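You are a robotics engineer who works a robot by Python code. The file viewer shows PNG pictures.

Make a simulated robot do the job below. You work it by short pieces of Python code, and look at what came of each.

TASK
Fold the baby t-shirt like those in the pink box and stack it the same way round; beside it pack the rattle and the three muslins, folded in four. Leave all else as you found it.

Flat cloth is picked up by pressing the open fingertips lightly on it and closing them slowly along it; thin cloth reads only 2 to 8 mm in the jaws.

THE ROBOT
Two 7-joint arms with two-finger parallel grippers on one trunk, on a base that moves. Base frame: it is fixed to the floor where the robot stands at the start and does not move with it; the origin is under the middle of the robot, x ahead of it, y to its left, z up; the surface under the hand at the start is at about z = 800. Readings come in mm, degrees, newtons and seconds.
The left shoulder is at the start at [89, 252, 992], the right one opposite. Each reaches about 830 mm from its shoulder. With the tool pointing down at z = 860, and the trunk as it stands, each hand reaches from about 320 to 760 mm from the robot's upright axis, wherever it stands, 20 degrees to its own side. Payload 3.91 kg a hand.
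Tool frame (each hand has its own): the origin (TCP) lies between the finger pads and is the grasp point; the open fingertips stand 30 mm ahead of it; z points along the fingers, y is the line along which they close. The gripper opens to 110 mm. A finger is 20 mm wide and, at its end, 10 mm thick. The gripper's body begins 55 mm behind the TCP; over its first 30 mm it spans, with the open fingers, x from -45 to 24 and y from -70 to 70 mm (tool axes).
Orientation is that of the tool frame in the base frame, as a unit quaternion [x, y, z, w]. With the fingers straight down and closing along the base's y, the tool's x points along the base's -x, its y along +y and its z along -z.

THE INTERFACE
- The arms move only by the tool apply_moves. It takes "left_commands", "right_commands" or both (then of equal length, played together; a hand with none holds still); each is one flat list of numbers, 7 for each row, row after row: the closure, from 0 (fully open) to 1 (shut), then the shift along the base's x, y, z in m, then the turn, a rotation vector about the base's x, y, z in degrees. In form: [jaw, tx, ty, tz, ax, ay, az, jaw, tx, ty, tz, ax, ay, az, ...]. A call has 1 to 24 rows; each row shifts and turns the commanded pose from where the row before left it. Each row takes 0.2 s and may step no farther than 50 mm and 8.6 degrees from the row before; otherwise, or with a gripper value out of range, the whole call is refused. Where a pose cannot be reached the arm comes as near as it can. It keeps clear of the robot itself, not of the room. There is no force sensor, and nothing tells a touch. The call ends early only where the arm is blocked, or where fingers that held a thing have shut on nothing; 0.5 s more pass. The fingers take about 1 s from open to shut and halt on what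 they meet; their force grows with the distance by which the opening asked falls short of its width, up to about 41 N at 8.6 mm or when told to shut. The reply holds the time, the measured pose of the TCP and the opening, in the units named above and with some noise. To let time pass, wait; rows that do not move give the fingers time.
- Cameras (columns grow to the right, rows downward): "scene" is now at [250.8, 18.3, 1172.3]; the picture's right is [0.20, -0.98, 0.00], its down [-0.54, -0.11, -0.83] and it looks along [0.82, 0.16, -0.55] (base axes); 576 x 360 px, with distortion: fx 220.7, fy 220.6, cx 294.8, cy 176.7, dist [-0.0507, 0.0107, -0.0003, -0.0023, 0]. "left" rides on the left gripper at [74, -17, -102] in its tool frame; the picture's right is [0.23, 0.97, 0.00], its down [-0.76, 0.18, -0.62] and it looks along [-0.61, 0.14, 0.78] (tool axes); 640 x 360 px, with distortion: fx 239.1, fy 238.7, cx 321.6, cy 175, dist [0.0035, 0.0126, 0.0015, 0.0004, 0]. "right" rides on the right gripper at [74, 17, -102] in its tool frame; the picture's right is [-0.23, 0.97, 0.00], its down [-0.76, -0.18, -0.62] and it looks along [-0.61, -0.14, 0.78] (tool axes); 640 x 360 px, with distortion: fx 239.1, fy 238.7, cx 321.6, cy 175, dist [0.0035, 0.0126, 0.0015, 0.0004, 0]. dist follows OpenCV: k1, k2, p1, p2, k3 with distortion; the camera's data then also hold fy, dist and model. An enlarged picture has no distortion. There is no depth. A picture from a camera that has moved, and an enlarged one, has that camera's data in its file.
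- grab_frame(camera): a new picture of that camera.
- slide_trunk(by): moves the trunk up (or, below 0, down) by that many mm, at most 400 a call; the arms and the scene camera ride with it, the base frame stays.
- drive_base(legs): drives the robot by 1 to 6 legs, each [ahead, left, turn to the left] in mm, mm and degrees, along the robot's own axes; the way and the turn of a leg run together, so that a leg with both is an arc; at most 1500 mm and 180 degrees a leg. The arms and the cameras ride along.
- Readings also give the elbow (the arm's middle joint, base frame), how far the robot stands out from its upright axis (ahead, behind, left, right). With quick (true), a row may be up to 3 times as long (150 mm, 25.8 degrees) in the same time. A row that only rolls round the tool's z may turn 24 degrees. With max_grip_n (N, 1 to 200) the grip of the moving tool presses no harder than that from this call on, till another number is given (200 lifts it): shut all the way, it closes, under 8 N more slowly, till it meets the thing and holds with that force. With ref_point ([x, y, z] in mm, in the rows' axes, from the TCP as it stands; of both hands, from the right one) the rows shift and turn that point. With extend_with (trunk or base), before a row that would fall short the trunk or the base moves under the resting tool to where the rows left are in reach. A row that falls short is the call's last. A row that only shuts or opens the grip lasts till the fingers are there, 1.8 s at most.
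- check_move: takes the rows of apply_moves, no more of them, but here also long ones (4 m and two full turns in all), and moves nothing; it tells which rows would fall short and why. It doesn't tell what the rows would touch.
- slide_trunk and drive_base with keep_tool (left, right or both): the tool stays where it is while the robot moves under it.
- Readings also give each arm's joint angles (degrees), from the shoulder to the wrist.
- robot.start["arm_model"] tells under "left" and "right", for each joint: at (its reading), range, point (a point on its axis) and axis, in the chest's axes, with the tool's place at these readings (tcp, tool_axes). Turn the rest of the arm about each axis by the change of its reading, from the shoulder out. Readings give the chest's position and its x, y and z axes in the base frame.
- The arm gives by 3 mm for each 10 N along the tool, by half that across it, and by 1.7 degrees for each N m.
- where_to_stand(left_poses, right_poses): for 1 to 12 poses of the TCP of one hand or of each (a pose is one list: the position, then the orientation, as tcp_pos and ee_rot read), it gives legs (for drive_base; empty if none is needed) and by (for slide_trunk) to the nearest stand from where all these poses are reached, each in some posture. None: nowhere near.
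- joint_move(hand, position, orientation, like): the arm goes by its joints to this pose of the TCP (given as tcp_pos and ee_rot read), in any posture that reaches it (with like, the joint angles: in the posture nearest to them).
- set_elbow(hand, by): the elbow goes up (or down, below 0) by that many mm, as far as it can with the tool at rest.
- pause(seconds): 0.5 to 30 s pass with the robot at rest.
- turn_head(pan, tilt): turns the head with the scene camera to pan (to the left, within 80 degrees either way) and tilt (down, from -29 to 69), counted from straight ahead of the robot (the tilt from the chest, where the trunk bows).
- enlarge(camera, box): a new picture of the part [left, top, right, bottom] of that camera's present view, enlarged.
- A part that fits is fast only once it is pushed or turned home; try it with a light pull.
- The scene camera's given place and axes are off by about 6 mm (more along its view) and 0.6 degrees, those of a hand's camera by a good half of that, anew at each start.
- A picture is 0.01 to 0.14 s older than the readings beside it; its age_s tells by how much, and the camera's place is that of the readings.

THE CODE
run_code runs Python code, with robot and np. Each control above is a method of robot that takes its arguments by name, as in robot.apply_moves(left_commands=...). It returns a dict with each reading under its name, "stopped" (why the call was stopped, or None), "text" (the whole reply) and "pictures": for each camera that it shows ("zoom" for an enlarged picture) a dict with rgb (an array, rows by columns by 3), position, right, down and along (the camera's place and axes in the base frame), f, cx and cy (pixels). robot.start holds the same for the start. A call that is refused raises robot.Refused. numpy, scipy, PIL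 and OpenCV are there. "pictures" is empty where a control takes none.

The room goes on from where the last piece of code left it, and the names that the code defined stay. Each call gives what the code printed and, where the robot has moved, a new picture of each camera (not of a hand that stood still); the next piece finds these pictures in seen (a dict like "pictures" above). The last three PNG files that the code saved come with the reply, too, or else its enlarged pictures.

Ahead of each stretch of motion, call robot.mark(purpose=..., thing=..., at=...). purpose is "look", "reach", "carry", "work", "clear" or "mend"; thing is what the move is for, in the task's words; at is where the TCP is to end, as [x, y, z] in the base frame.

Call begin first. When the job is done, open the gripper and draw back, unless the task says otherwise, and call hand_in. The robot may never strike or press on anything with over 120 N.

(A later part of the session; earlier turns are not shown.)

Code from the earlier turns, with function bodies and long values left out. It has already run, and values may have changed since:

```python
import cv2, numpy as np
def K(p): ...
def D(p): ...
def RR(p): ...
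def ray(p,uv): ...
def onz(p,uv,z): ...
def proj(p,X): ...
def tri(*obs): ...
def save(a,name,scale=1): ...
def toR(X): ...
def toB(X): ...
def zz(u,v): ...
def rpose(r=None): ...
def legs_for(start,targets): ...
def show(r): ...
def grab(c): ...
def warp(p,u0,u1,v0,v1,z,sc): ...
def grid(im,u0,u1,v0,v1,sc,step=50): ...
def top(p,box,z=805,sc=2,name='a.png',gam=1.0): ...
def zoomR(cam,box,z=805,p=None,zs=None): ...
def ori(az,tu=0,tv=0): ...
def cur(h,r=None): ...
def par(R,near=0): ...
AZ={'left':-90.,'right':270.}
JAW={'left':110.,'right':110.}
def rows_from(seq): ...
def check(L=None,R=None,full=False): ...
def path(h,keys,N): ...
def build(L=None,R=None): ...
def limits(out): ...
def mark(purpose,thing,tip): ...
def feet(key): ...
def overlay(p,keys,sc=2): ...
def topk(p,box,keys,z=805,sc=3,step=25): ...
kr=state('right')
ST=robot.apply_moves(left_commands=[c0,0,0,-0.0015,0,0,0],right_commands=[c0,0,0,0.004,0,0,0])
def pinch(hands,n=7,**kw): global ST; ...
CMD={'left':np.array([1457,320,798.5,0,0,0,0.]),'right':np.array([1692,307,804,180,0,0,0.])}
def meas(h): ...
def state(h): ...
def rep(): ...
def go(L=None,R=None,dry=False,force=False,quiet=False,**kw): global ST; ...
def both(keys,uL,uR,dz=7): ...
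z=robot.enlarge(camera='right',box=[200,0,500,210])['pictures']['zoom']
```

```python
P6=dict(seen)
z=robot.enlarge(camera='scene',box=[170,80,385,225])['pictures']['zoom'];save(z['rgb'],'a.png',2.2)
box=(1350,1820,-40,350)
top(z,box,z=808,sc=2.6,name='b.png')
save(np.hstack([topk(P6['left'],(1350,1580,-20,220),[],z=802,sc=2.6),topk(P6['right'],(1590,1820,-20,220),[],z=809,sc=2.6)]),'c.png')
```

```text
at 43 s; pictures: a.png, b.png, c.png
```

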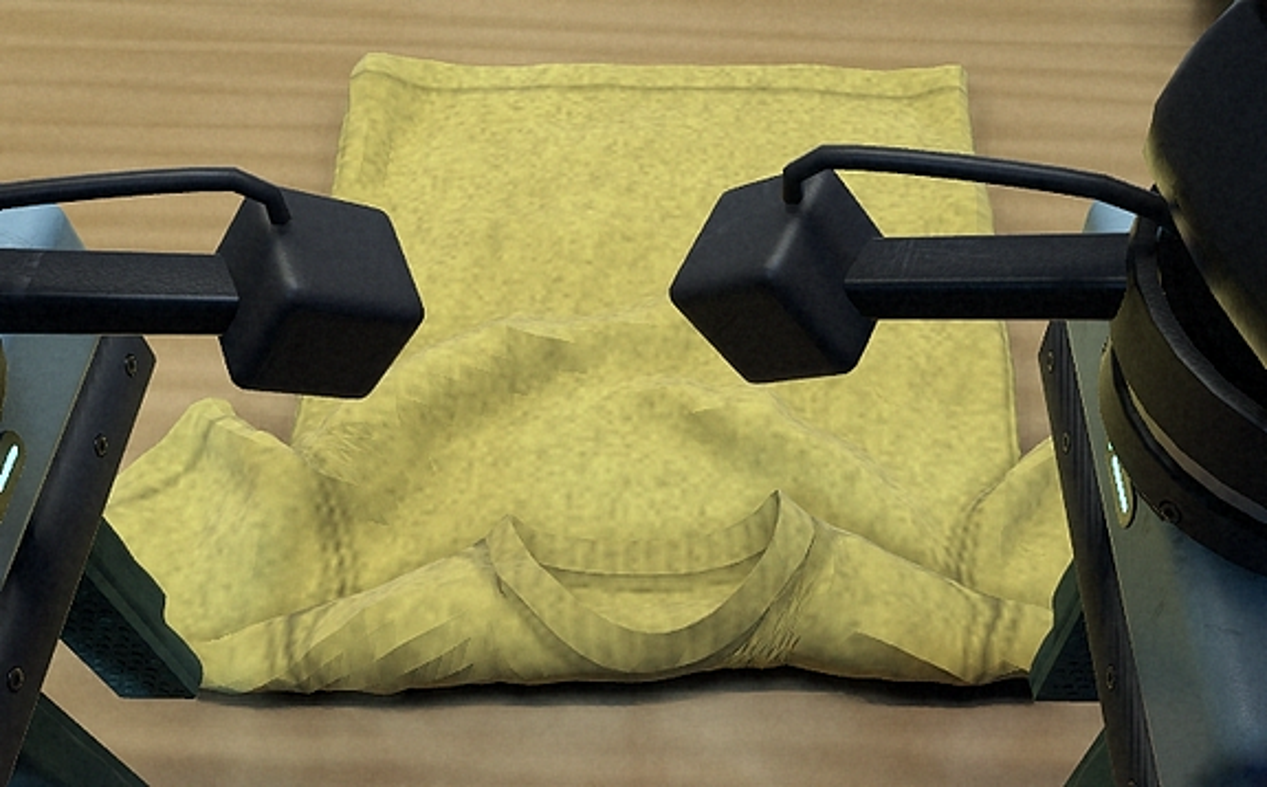

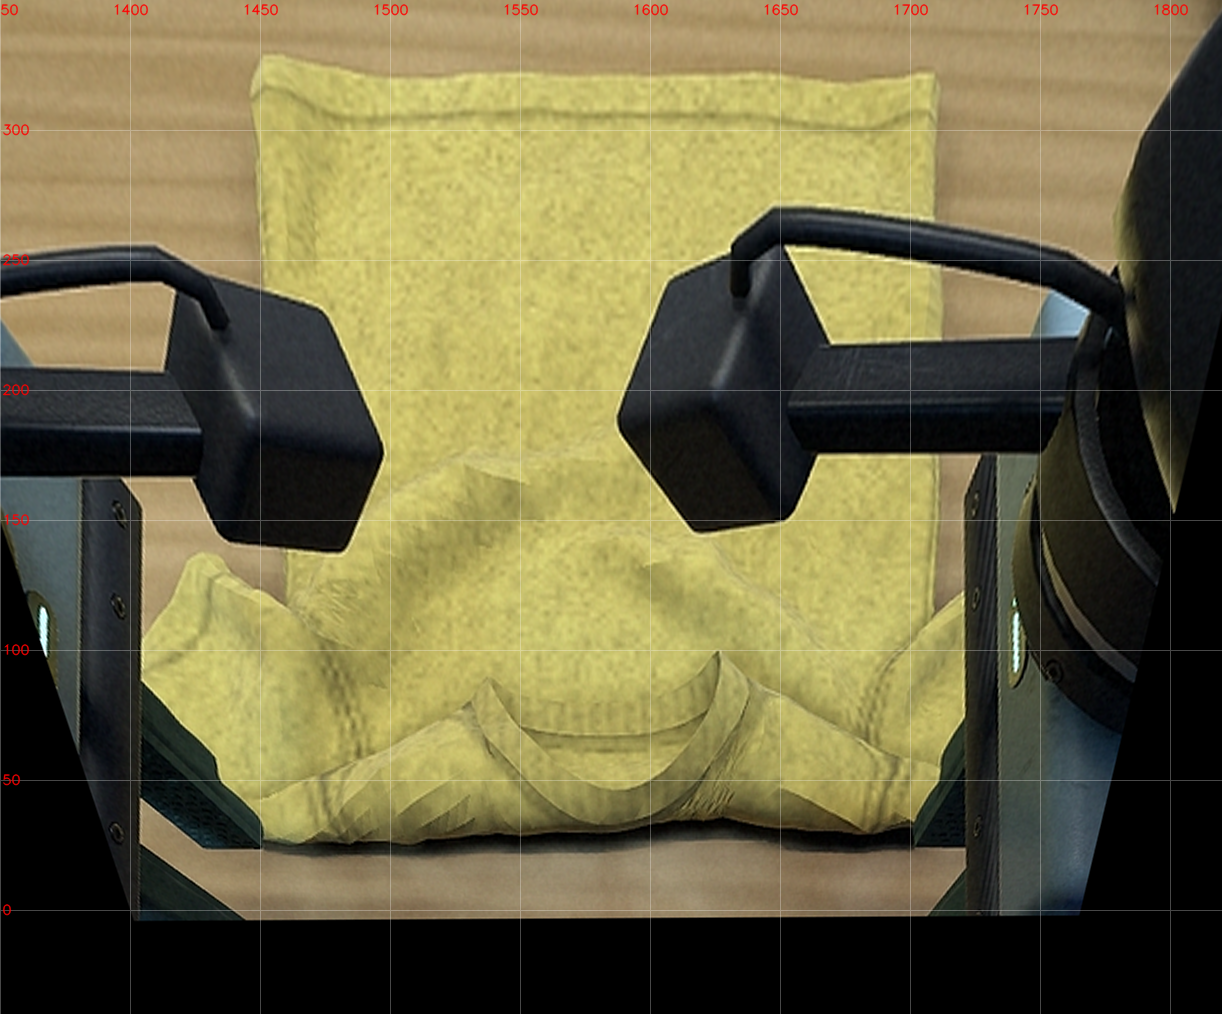

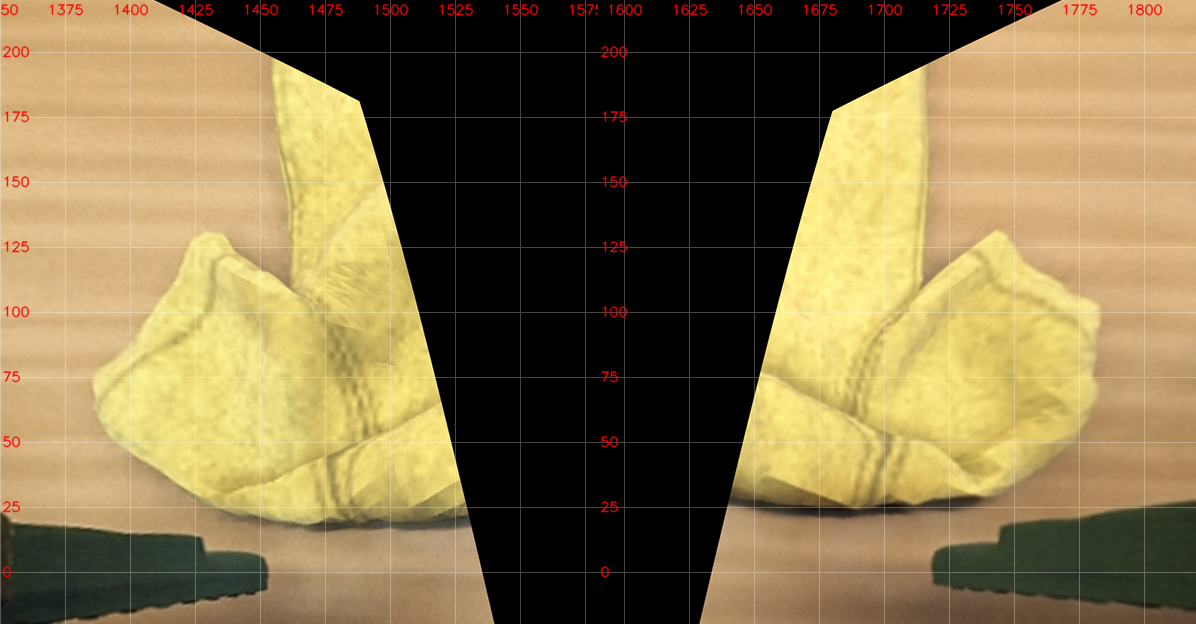

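```python
mark('mend','baby t-shirt',[1583,70,838])
go(L=[(7,[1405,50,880,-50,5,5,28]),(16,[1385,80,870,-115,10,15,28])],
   R=[(6,[1670,25,865,180,0,0,28]),(12,[1590,66,852,180,0,0,28]),(16,[1583,70,838,180,0,0,28])])
kr=state('right');k2=kr.copy();k2[2]=815
z=robot.enlarge(camera='right',box=[220,30,420,190])['pictures']['zoom']
save(overlay(z,[k2,kr]),'a.png')
save(topk(z,(1500,1680,0,150),[kr],z=815,sc=5),'b.png')
```

```text
NOT MOVED 16 {'left': (16.2, 9.0), 'right': (19.4, 0.4)} every row is in reach
Traceback (most recent call last):
  File "code25", line 3, in <module>
    go(L=[(7,[1405,50,880,-50,5,5,28]),(16,[1385,80,870,-115,10,15,28])],
    ~~^^^^^^^^^^^^^^^^^^^^^^^^^^^^^^^^^^^^^^^^^^^^^^^^^^^^^^^^^^^^^^^^^^^
  File "code19", line 22, in go
    if not dry: raise RuntimeError('path refused by my check')
                ^^^^^^^^^^^^^^^^^^^^^^^^^^^^^^^^^^^^^^^^^^^^^^
RuntimeError: path refused by my check
at 43 s; pictures: scene
```

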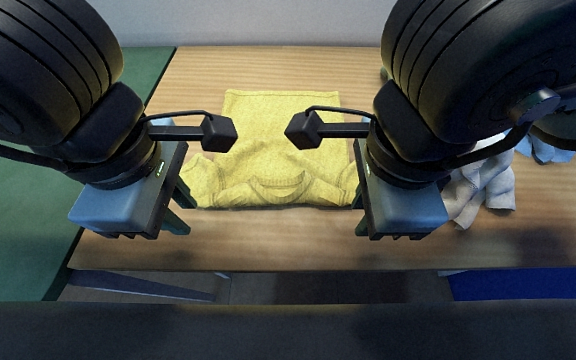

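```python
def go(L=None,R=None,dry=False,force=False,quiet=False,**kw):
    global ST
    N0=max([k[-1][0] for k in (L,R) if k]); N=int(np.ceil(N0))
    while True:
        sc=lambda K_: [(n*N/N0 if n<N0 else N,k) for n,k in K_] if K_ else None
        N,out,seqs=build(sc(L),sc(R)); lim=limits(out)
        if kw.get('quick') or all(a<=49.5 and b<=8.5 for a,b in lim.values()) or N>70: break
        N+=1
    nch=int(np.ceil(N/24)); cuts=np.round(np.linspace(0,N,nch+1)).astype(int)
    idx=np.unique(np.round(np.linspace(0,N,min(N,24)+1)).astype(int))
    c=robot.check_move(**{h+'_commands':rows_from(seqs[h][idx]).ravel().tolist() for h in out}); short='every row is in reach' not in c['text']
    if dry or (short and not force):
        print('NOT MOVED',N,lim,c['text'][:900]); 
        if not dry: raise RuntimeError('path refused by my check')
        return None
    for a,b in zip(cuts[:-1],cuts[1:]):
        r=robot.apply_moves(**{h+'_commands':rw[a:b].ravel().tolist() for h,rw in out.items()},**kw); ST=r
        for h in out:
            AZ[h]=seqs[h][b][3]; JAW[h]=seqs[h][b][6]; CMD[h]=None if (r['stopped'] or short) else seqs[h][b].copy()
        if r['stopped']: break
    if not quiet or r['stopped']: print('rows',N,end=' ');rep()
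    if r['stopped']: print(r['text'][:600]); raise RuntimeError('stopped: '+str(r['stopped']))
    return r
mark('mend','baby t-shirt',[1583,70,838])
go(L=[(7,[1405,50,880,-50,5,5,28]),(16,[1385,80,870,-115,10,15,28])],
   R=[(6,[1670,25,865,180,0,0,28]),(12,[1590,66,852,180,0,0,28]),(16,[1583,70,838,180,0,0,28])])
kr=state('right');k2=kr.copy();k2[2]=815
z=robot.enlarge(camera='right',box=[220,30,420,190])['pictures']['zoom']
save(overlay(z,[k2,kr]),'a.png')
save(topk(z,(1500,1680,0,150),[kr],z=815,sc=5),'b.png')
```

```text
rows 17 t 46.9 stopped None base [1612.04 -350.75   90.2 ] [-251.0, 263.0]
   left [1384.9   80.   870.9 -115.     9.9   14.8] err [-0.1  0.   0.9] w 26.0 j [ 130.   64.  -76.  135.  -86.   87. -134.]
   right [1582.7   70.5  838.5  179.6   -0.1    0.2] err [-0.3  0.5  0.5] w 26.4 j [140.  10. -93. 105. -77.  86.   5.]
at 47 s; pictures: scene, right, left, a.png, b.png
```

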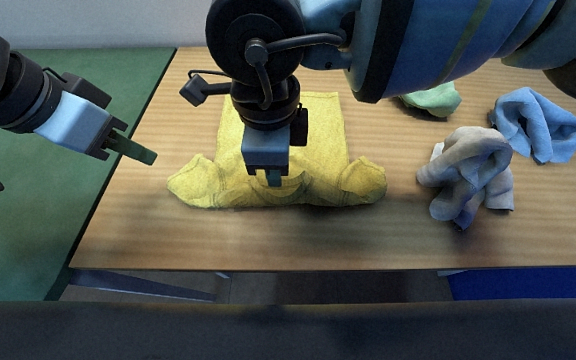

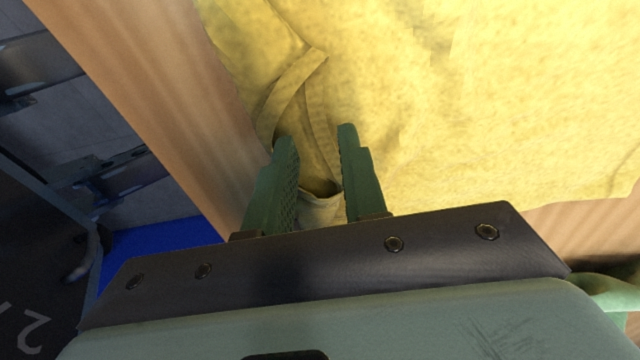

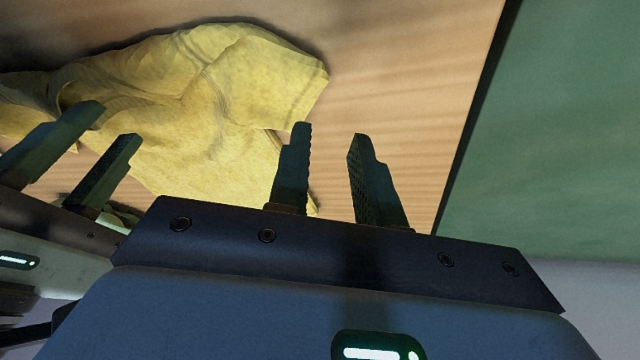

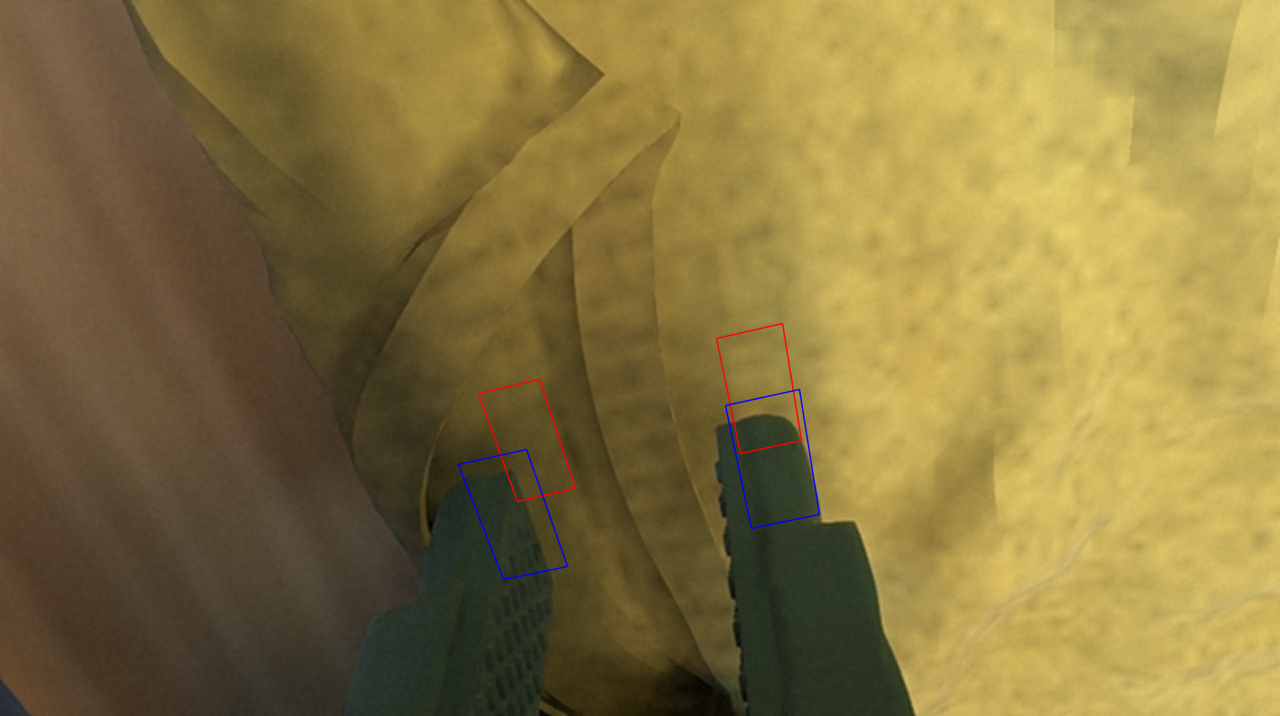

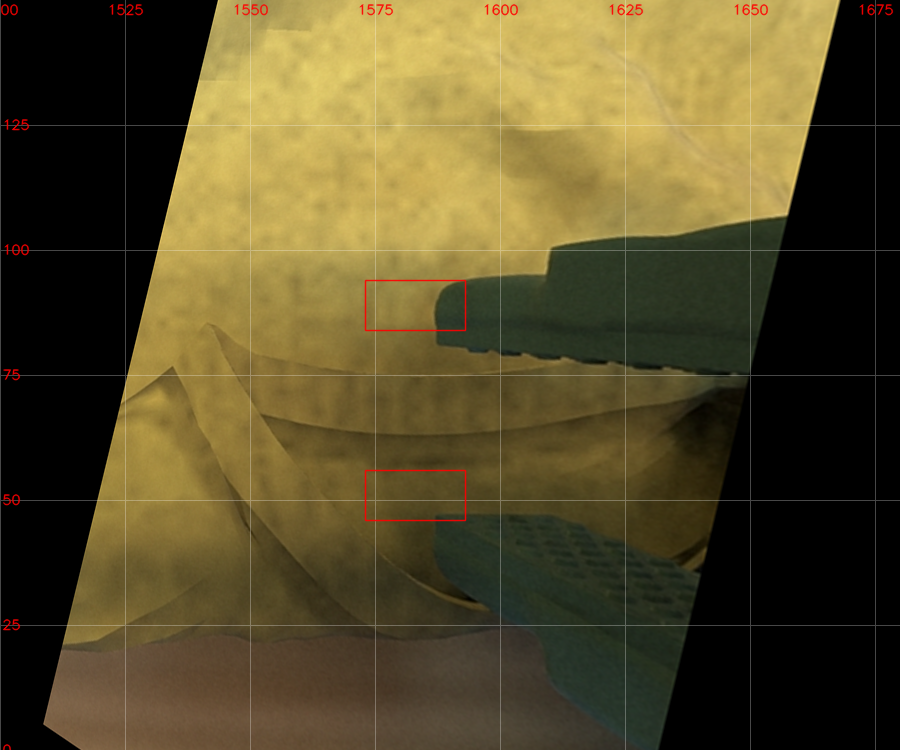

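```python
mark('mend','baby t-shirt',[1583,61,808])
go(R=[(3,[1583,61,818,180,0,0,34]),(5,[1583,61,808,180,0,0,34])])
z=robot.enlarge(camera='right',box=[220,30,420,190])['pictures']['zoom'];save(z['rgb'],'a.png',2)
```

```text
rows 5 t 48.2 stopped None base [1612.04 -350.75   90.2 ] [-251.0, 263.0]
   left [1385.1   79.8  870.9 -114.9   10.    14.7] err [ 0.1 -0.2  0.9] w 26.0 j [ 131.   64.  -76.  135.  -86.   87. -134.]
   right [1582.5   61.6  808.8  179.6   -0.     0.1] err [-0.5  0.6  0.8] w 32.3 j [138.  10. -95. 107. -80.  84.   7.]
at 49 s; pictures: scene, right, a.png
```

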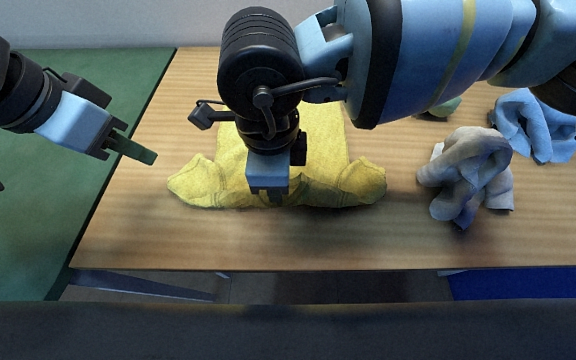

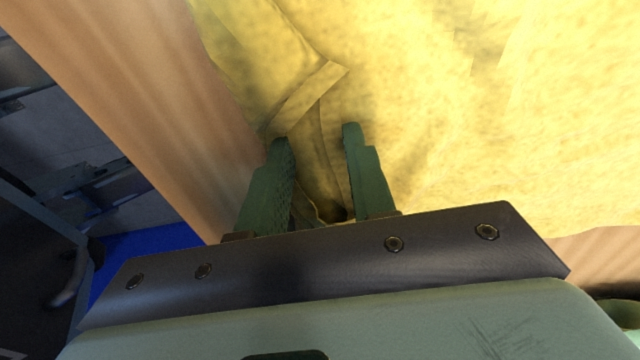

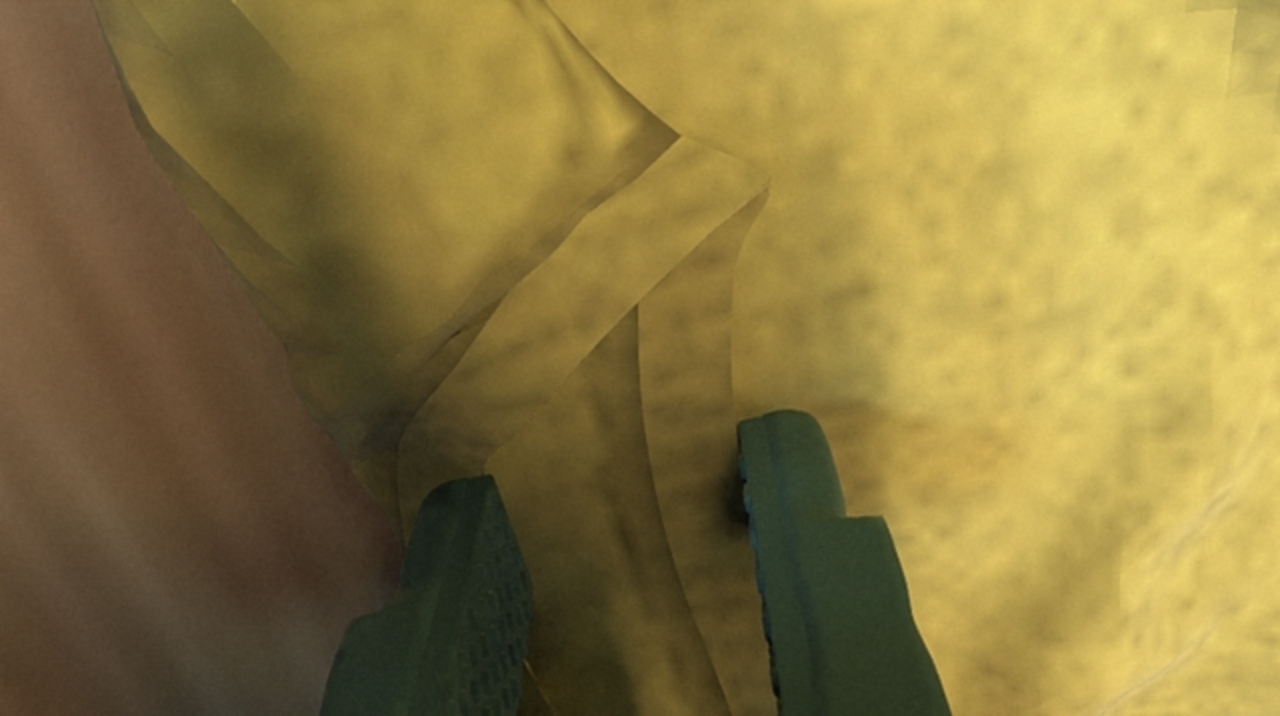

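```python
za=dict(z); za['position']=np.array(z['position'])+toB([0.2,8.9,29.7])
for n,a,b in [('tip',(678,112),(768,182)),('junc',(572,228),(637,304)),('corner',(604,73),(680,137)),('fold',(412,245),(457,331))]:
    X,res=tri((za,np.array(a)/2),(z,np.array(b)/2));print(n,toR(X),res)
```

```text
tip [1537.71   84.72  836.38] [0.9 0.9]
junc [1547.6    69.38  833.55] [0.3 0.3]
corner [1531.21   77.73  840.03] [1. 1.]
fold [1540.12   54.67  850.92] [0.3 0.3]
at 49 s; pictures: none, as the robot has not moved
```

```python
mark('mend','baby t-shirt',[1583,50,832])
go(R=[(1,[1583,61,806.5,180,0,0,34])])
pinch(['right'],n=5)
z=robot.enlarge(camera='right',box=[220,30,420,190])['pictures']['zoom'];save(z['rgb'],'a.png',1.5)
go(R=[(4,[1583,50,832,180,0,3,0])])
z=robot.enlarge(camera='right',box=[200,0,460,200])['pictures']['zoom'];save(z['rgb'],'b.png',1.5)
z=robot.enlarge(camera='left',box=[0,20,260,200])['pictures']['zoom'];save(z['rgb'],'c.png',1.5)
```

```text
rows 1 t 49.1 stopped None base [1612.04 -350.75   90.2 ] [-251.0, 263.0]
   left [1385.    79.8  870.9 -114.9   10.    14.7] err [ 0.  -0.2  0.9] w 26.0 j [ 131.   64.  -76.  135.  -86.   87. -134.]
   right [1582.4   61.5  808.1  179.6   -0.1    0.2] err [-0.6  0.5  1.6] w 32.3 j [138.  10. -95. 107. -80.  84.   7.]
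t 51.7 stopped None base [1612.04 -350.75   90.2 ] [-251.0, 263.0]
   left [1385.    79.8  870.9 -114.9   10.    14.7] err [ 0.  -0.2  0.9] w 26.0 j [ 131.   64.  -76.  135.  -86.   87. -134.]
   right [1582.2   61.3  808.   179.6   -0.1   -0. ] err [-0.8  0.3  1.5] w 4.2 j [137.  10. -95. 107. -80.  84.   7.]
rows 4 t 52.9 stopped None base [1612.04 -350.75   90.2 ] [-251.0, 263.0]
   left [1385.    79.9  870.9 -114.9   10.    14.7] err [ 0.  -0.1  0.9] w 26.0 j [ 131.   64.  -76.  135.  -86.   87. -134.]
   right [1583.4   50.6  832.3  179.6   -0.1    3.1] err [0.4 0.6 0.3] w 4.0 j [140.  10. -93. 111. -80.  85.  11.]
at 53 s; pictures: scene, right, a.png, b.png, c.png
```

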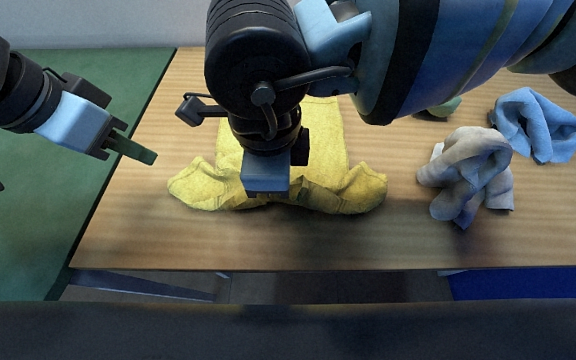

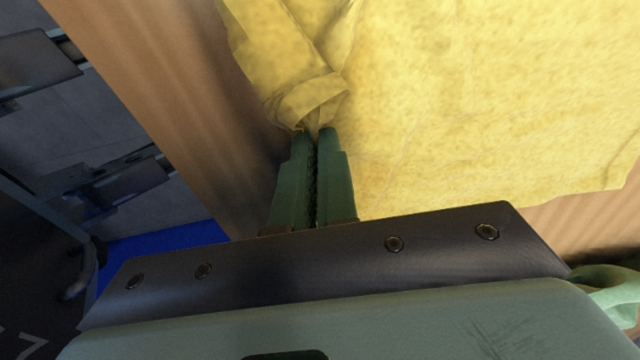

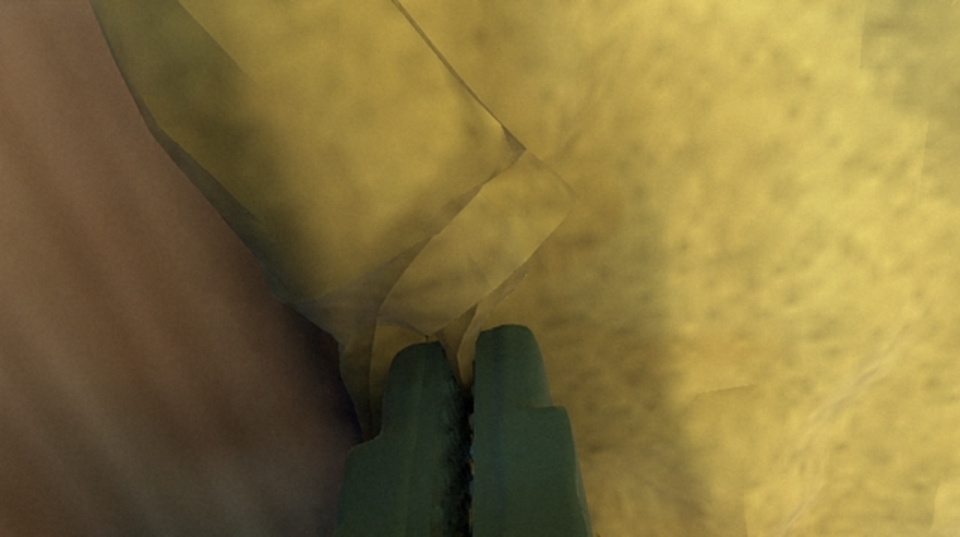

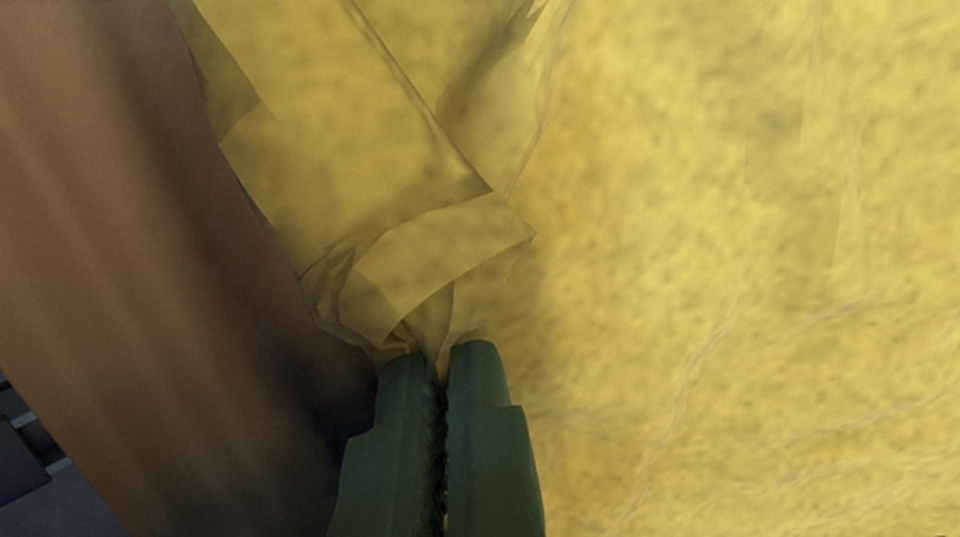

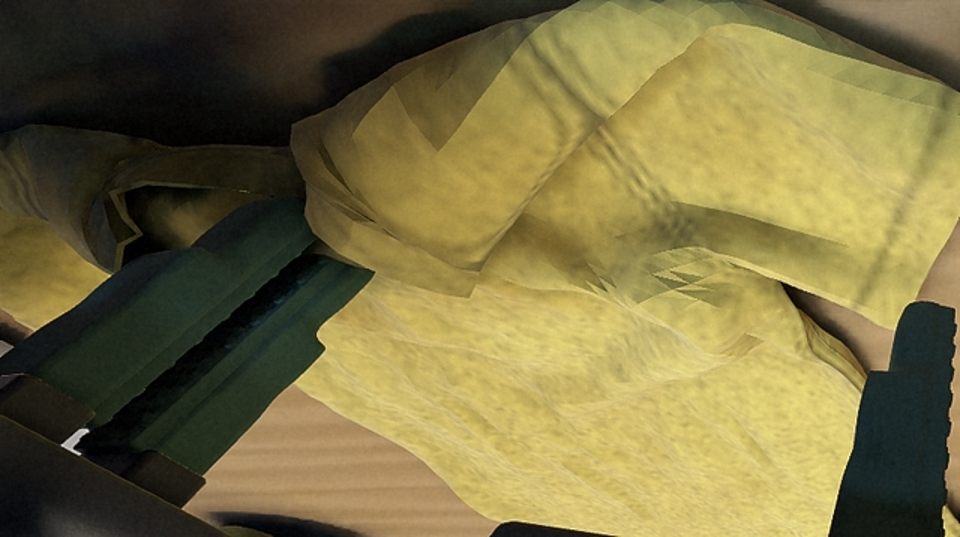

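```python
mark('mend','baby t-shirt',[1583,58,830])
go(R=[(3,[1583,56,808,180,0,0,0]),(7,[1583,58,808,180,0,0,36]),(8,[1583,58,809,180,0,0,36]),(11,[1583,58,835,180,0,0,36])])
zr=robot.enlarge(camera='right',box=[200,0,460,200])['pictures']['zoom'];save(zr['rgb'],'b.png',1.5)
zl=robot.enlarge(camera='left',box=[0,20,260,200])['pictures']['zoom'];save(zl['rgb'],'c.png',1.5)
zs=robot.enlarge(camera='scene',box=[160,80,400,225])['pictures']['zoom'];save(zs['rgb'],'a.png',2)
```

```text
rows 11 t 60.5 stopped None base [1612.04 -350.75   90.2 ] [-251.0, 263.0]
   left [1385.    79.8  870.9 -114.9   10.    14.7] err [ 0.  -0.2  0.9] w 26.0 j [ 131.   64.  -76.  135.  -86.   88. -134.]
   right [1582.8   58.1  836.4  179.7   -0.1   -0. ] err [-0.2  0.1  1.4] w 36.3 j [141.  10. -92. 107. -77.  86.   7.]
at 61 s; pictures: scene, right, b.png, c.png, a.png
```

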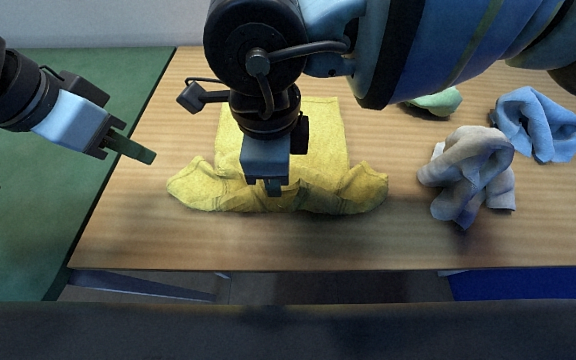

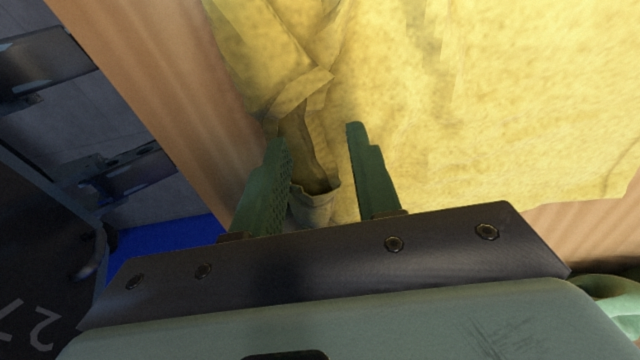

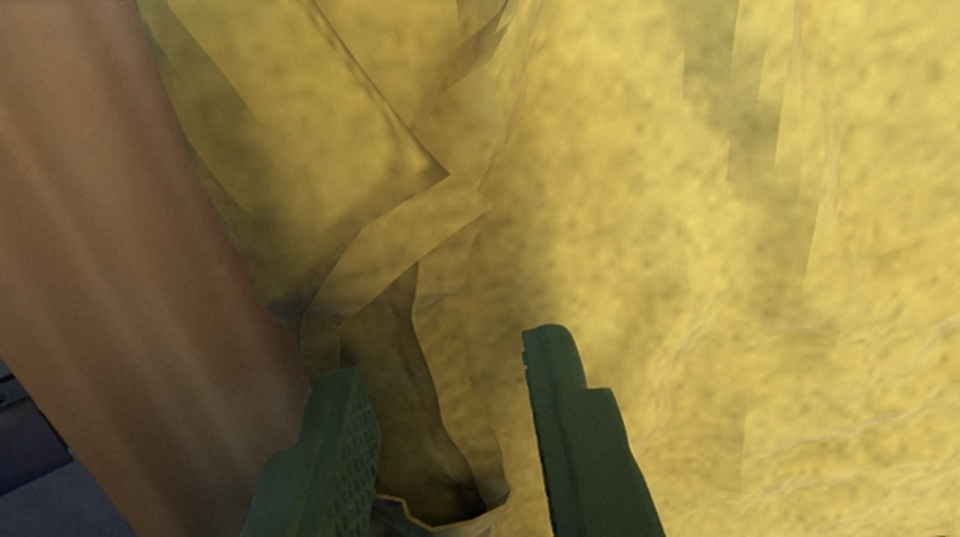

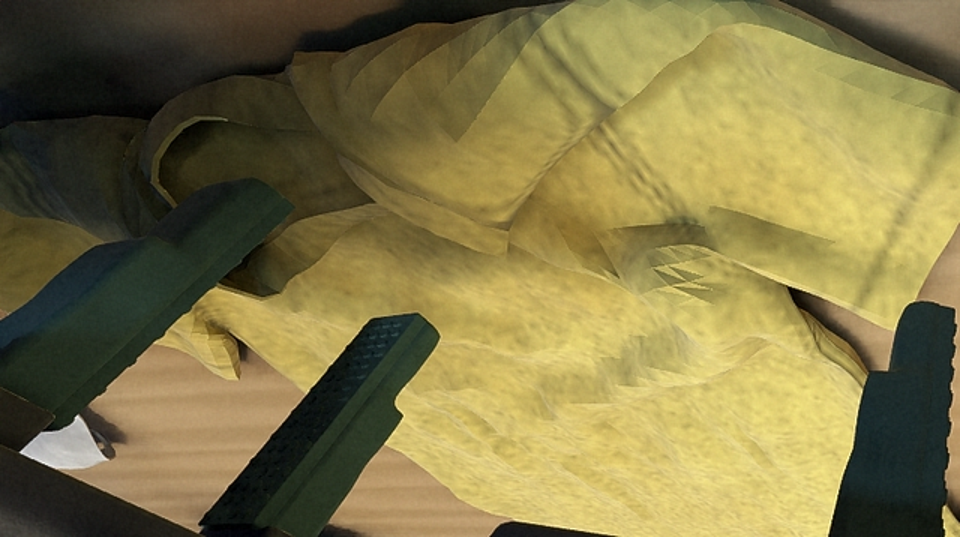

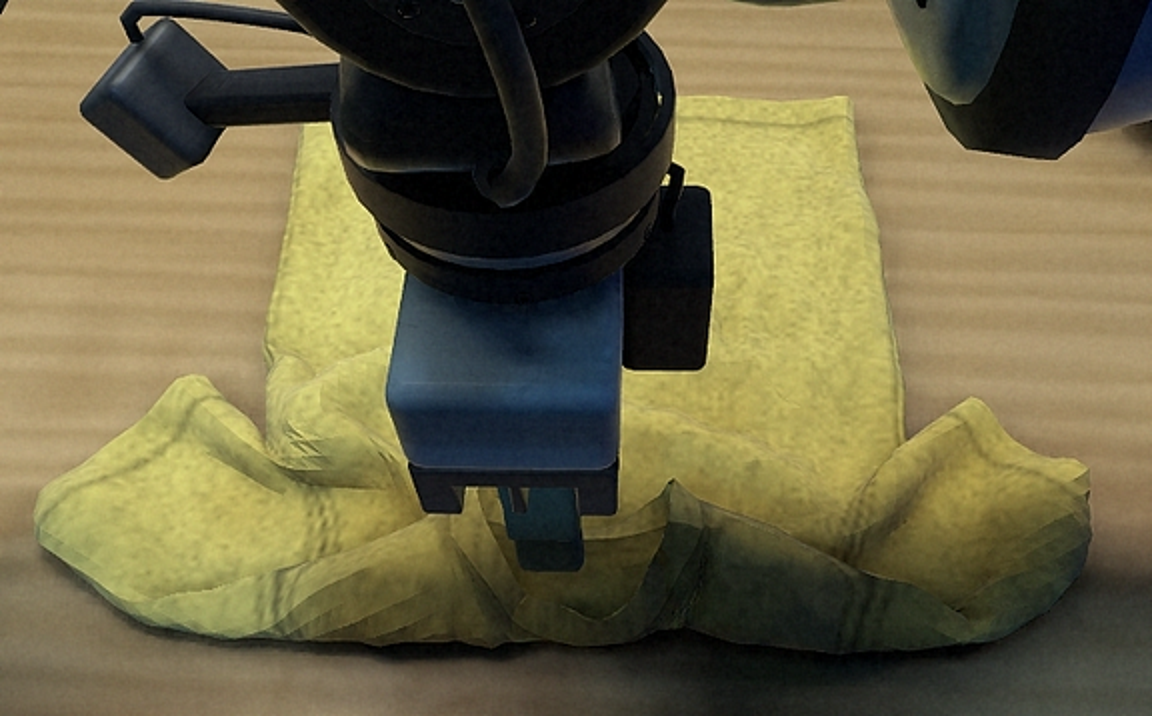

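```python
def T(*o):
    X,res=tri(*[(p,np.array(uv,float)/s) for p,uv,s in o]); return toR(X),res
print('Ltip',*T((zr,(492,207),1.5),(zl,(506,252),1.5)))
print('Lcorner',*T((zr,(450,175),1.5),(zl,(510,229),1.5)))
print('Rtip',*T((zr,(510,492),1.5),(zs,(671,481),2)))
print('Rtip',*T((zr,(510,492),1.5),(zl,(268,296),1.5)))
print('Lseam',*T((zs,(300,569),2),(zl,(612,112),1.5)))
print('Lcuff',*T((zs,(192,376),2),(zl,(897,332),1.5)))
print('finger',*T((zs,(582,570),2),(zl,(245,180),1.5)))
```

```text
Ltip [1552.57   77.63  810.46] [4.8 4.8]
Lcorner [1543.28   69.72  811.09] [4.7 4.7]
Rtip [1618.78   63.95  839.05] [0.7 0.7]
Rtip [1617.95   67.21  836.13] [4.2 4.2]
Lseam [1487.19   47.78  804.29] [0.4 0.4]
Lcuff [1432.38  127.47  811.52] [0. 0.]
finger [1588.93   38.15  825.37] [1.2 1.2]
at 61 s; pictures: none, as the robot has not moved
```

```python
zr0=robot.enlarge(camera='right',box=[200,40,460,235])['pictures']['zoom']
mark('mend','baby t-shirt',[1628,58,842])
go(R=[(4,[1628,58,842,180,0,0,40])])
zr1=robot.enlarge(camera='right',box=[200,0,460,195])['pictures']['zoom']
from scipy.ndimage import gaussian_filter as gf, median_filter
def hmap(ps,box,zs,sc=2,s1=0.8,s2=3,win=4):
    best=None;S=[]
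    for z_ in zs:
        F=[];M=[]
        for p in ps:
            im,m=warp(p,*box,z_,sc); g=np.log(im.astype(np.float32).mean(2)+12)
            f=cv2.GaussianBlur(g,(0,0),s1*sc)-cv2.GaussianBlur(g,(0,0),s2*sc)
            f=f/np.sqrt(cv2.GaussianBlur(f*f,(0,0),win*sc)+1e-6); F.append(f);M.append(m)
        s=np.zeros_like(F[0]);n=0
        for i in range(len(ps)):
            for j in range(i):
                s+=cv2.GaussianBlur(F[i]*F[j]*(M[i]&M[j]),(0,0),win*sc);n+=1
        S.append(s/n)
    S=np.array(S);return np.array(zs)[S.argmax(0)],S.max(0)
def showh(H,C,box,sc,z0,z1,thr=.45,step=10,out=5):
    col=cv2.applyColorMap(np.clip((H-z0)/(z1-z0)*255,0,255).astype(np.uint8),cv2.COLORMAP_TURBO)[...,::-1].copy();col[C<thr]=60
    col=cv2.resize(col,None,fx=out/sc,fy=out/sc,interpolation=cv2.INTER_NEAREST);col=grid(col,*box,out,25 if out>=3 else 50)
    for u in np.arange(box[0]+step/2,box[1],step):
        for v in np.arange(box[2]+step/2,box[3],step):
            i,j=int((box[3]-v)*sc),int((u-box[0])*sc)
            if C[i,j]>=thr: cv2.putText(col,'%d'%(H[i,j]-z0),(int((u-box[0])*out)-8,int((box[3]-v)*out)+4),cv2.FONT_HERSHEY_SIMPLEX,.45,(255,255,255),1,cv2.LINE_AA)
    return col
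box=(1540,1690,0,140)
H,C=hmap([zr0,zr1],box,np.arange(800,846,1.),sc=2,s1=.5,s2=2.5,win=3)
save(showh(H,C,box,2,807,837,out=6),'a.png')
k=state('right');k2=k.copy();k2[2]=820
save(overlay(zr1,[k2,k]),'b.png')
```

```text
rows 4 t 61.7 stopped None base [1612.04 -350.75   90.2 ] [-251.0, 263.0]
   left [1385.    79.8  870.9 -114.9   10.    14.7] err [ 0.  -0.2  0.9] w 26.0 j [ 131.   64.  -76.  135.  -86.   88. -134.]
   right [1628.2   58.6  843.1  179.6   -0.1   -0. ] err [0.2 0.6 1.1] w 39.2 j [141.  18. -92. 113. -76.  87.   6.]
at 62 s; pictures: scene, right, a.png, b.png
```

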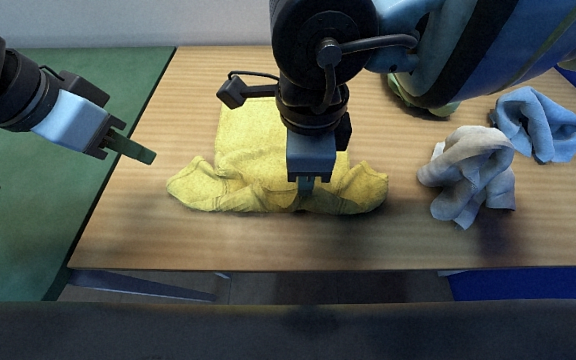

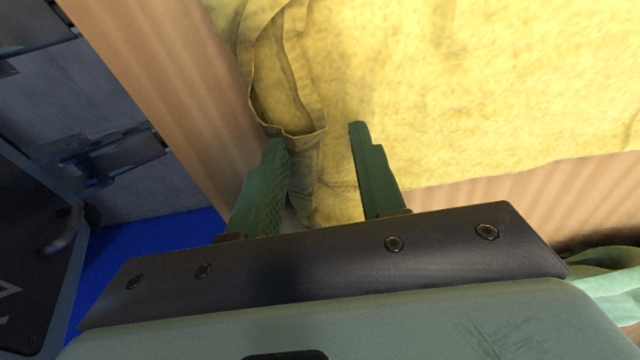

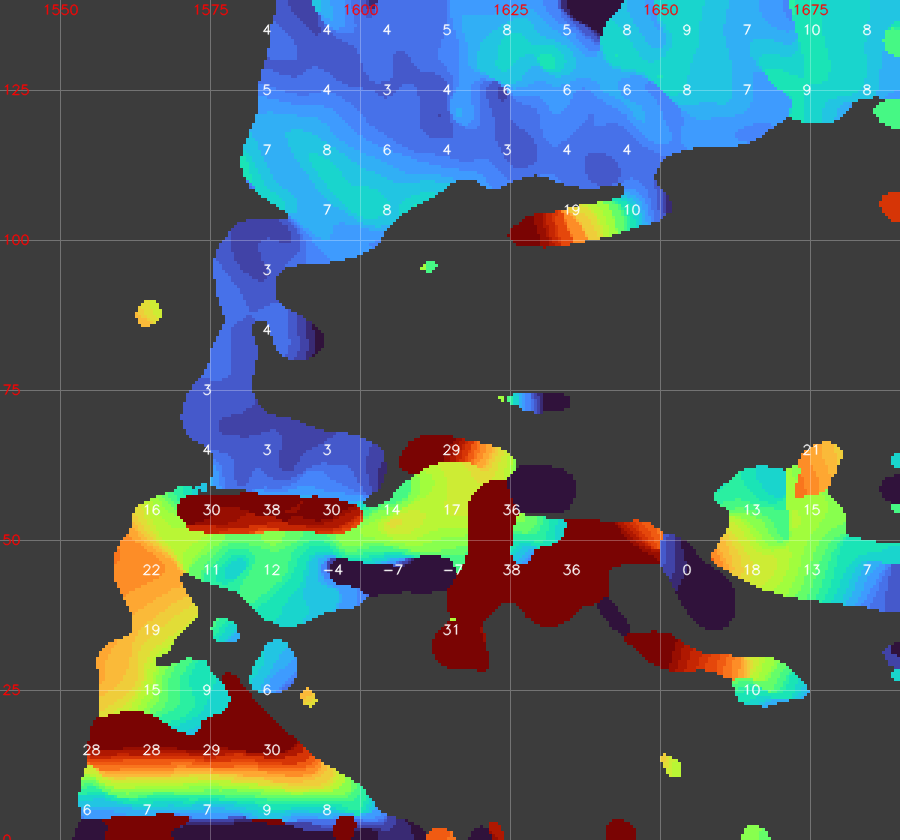

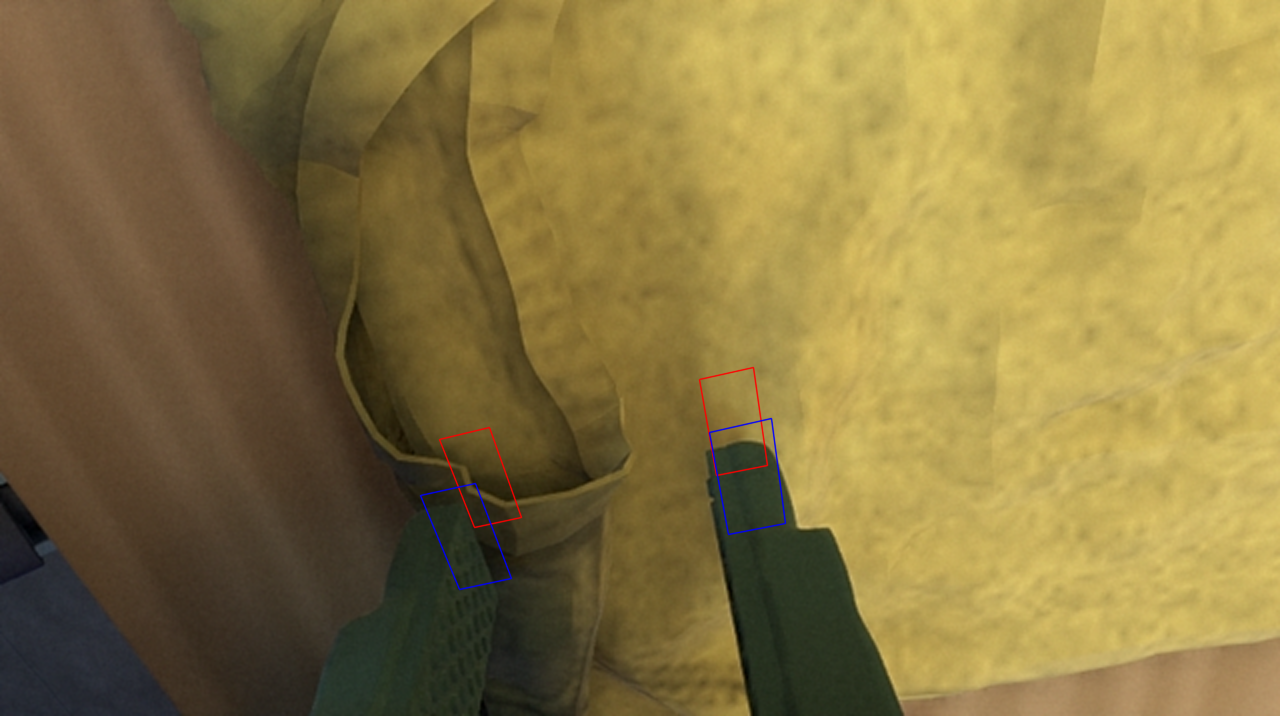

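```python
mark('mend','baby t-shirt',[1632,54,819])
go(R=[(3,[1633,54,818.5,180,0,0,40])],quiet=True)
pinch(['right'],n=4)
z=robot.enlarge(camera='right',box=[200,20,460,215])['pictures']['zoom'];save(z['rgb'],'a.png',1.5)
mark('mend','baby t-shirt',[1636,-25,822])
go(R=[(4,[1634,25,842,180,0,0,0]),(9,[1637,-28,822,180,0,0,0])],dry=True)
```

```text
t 78.4 stopped None base [1612.04 -350.75   90.2 ] [-251.0, 263.0]
   left [1385.    79.8  870.9 -114.9   10.    14.7] err [ 0.  -0.2  0.9] w 26.0 j [ 130.   64.  -76.  135.  -86.   87. -134.]
   right [1633.    53.9  819.5  179.6   -0.1   -0. ] err [-0.  -0.1  1. ] w 2.4 j [139.  19. -94. 116. -79.  84.   7.]
NOT MOVED 9 {'right': (13.8, 0.0)} every row is in reach
at 78 s; pictures: scene, right, a.png
```

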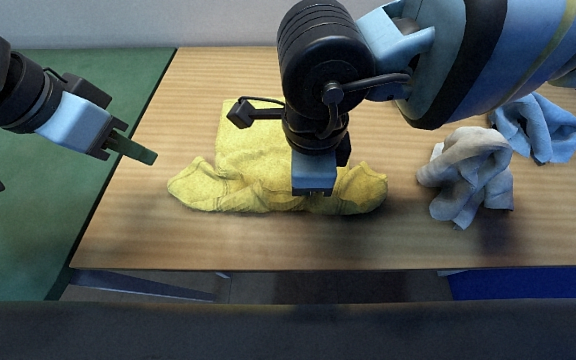

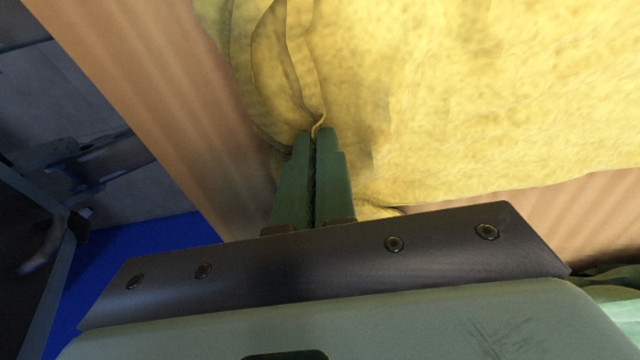

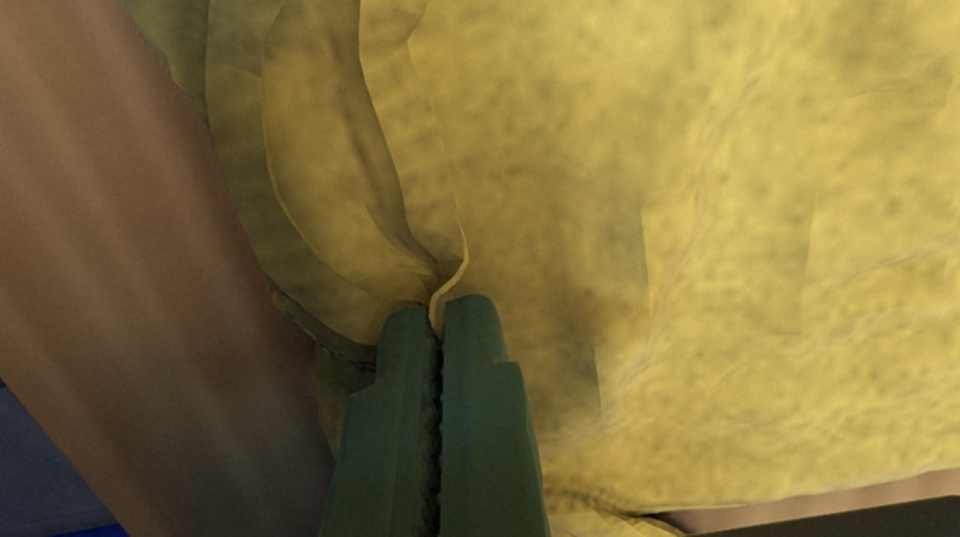

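```python
go(R=[(4,[1634,25,842,180,0,0,0]),(9,[1637,-26,820,180,0,0,0])])
zs=robot.enlarge(camera='scene',box=[160,90,400,265])['pictures']['zoom'];save(zs['rgb'],'a.png',2)
```

```text
rows 9 t 80.6 stopped None base [1612.04 -350.75   90.2 ] [-251.0, 263.0]
   left [1385.    79.9  871.1 -114.9    9.9   14.8] err [-0.  -0.1  1.1] w 26.0 j [ 131.   64.  -76.  135.  -86.   87. -134.]
   right [1637.1  -25.6  820.9  179.6   -0.     0.1] err [0.1 0.4 0.9] w 2.4 j [142.  17. -93. 129. -78.  82.  22.]
at 81 s; pictures: scene, right, a.png
```

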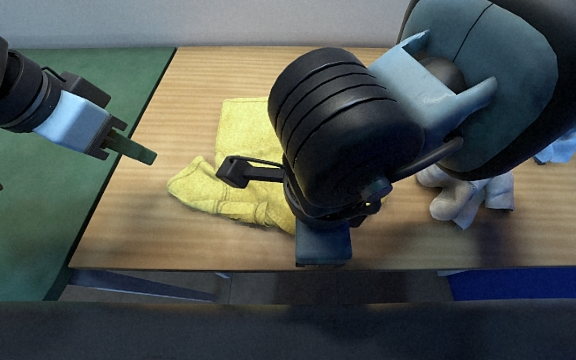

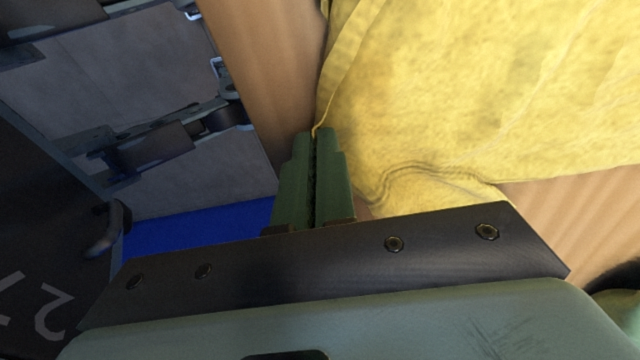

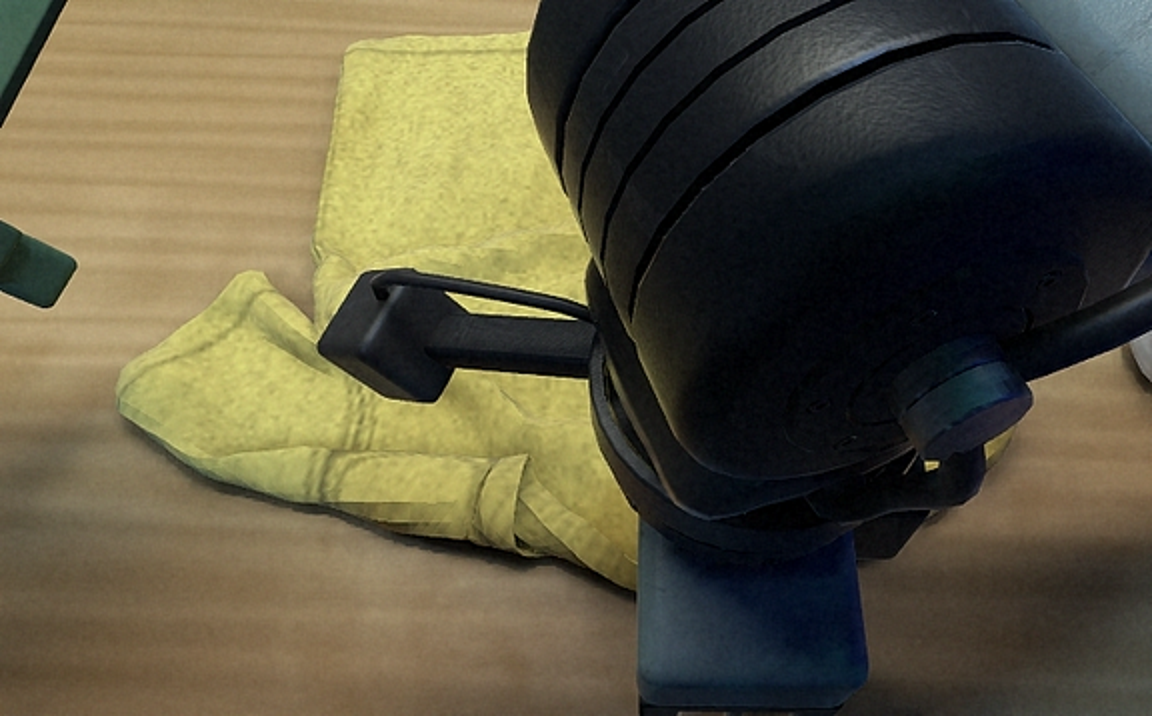

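```python
mark('mend','baby t-shirt',[1535,18,842])
go(R=[(3,[1637,-34,815,180,0,0,22]),(5,[1635,-40,828,180,0,0,32]),(8,[1585,-5,845,180,0,0,40])],quiet=True)
zr0=robot.enlarge(camera='right',box=[200,0,460,195])['pictures']['zoom']
go(R=[(4,[1540,16,842,180,0,0,40])])
zr1=robot.enlarge(camera='right',box=[200,0,460,195])['pictures']['zoom']
box=(1480,1600,-30,110)
H,C=hmap([zr0,zr1],box,np.arange(800,846,1.),sc=2,s1=.5,s2=2.5,win=3)
save(np.hstack([showh(H,C,box,2,807,837,out=5),topk(zr1,box,[state('right')],z=820,sc=5)]),'a.png')
k=state('right');k2=k.copy();k2[2]=817
save(overlay(zr1,[k2,k]),'b.png')
```

```text
rows 4 t 84.1 stopped None base [1612.04 -350.75   90.2 ] [-251.0, 263.0]
   left [1385.1   79.9  870.8 -114.9   10.    14.7] err [ 0.1 -0.1  0.8] w 26.0 j [ 131.   64.  -76.  135.  -86.   87. -134.]
   right [1540.1   16.1  842.8  179.7   -0.     0.1] err [0.1 0.1 0.8] w 38.5 j [142.   2. -91. 107. -75.  85.  14.]
at 84 s; pictures: scene, right, a.png, b.png
```

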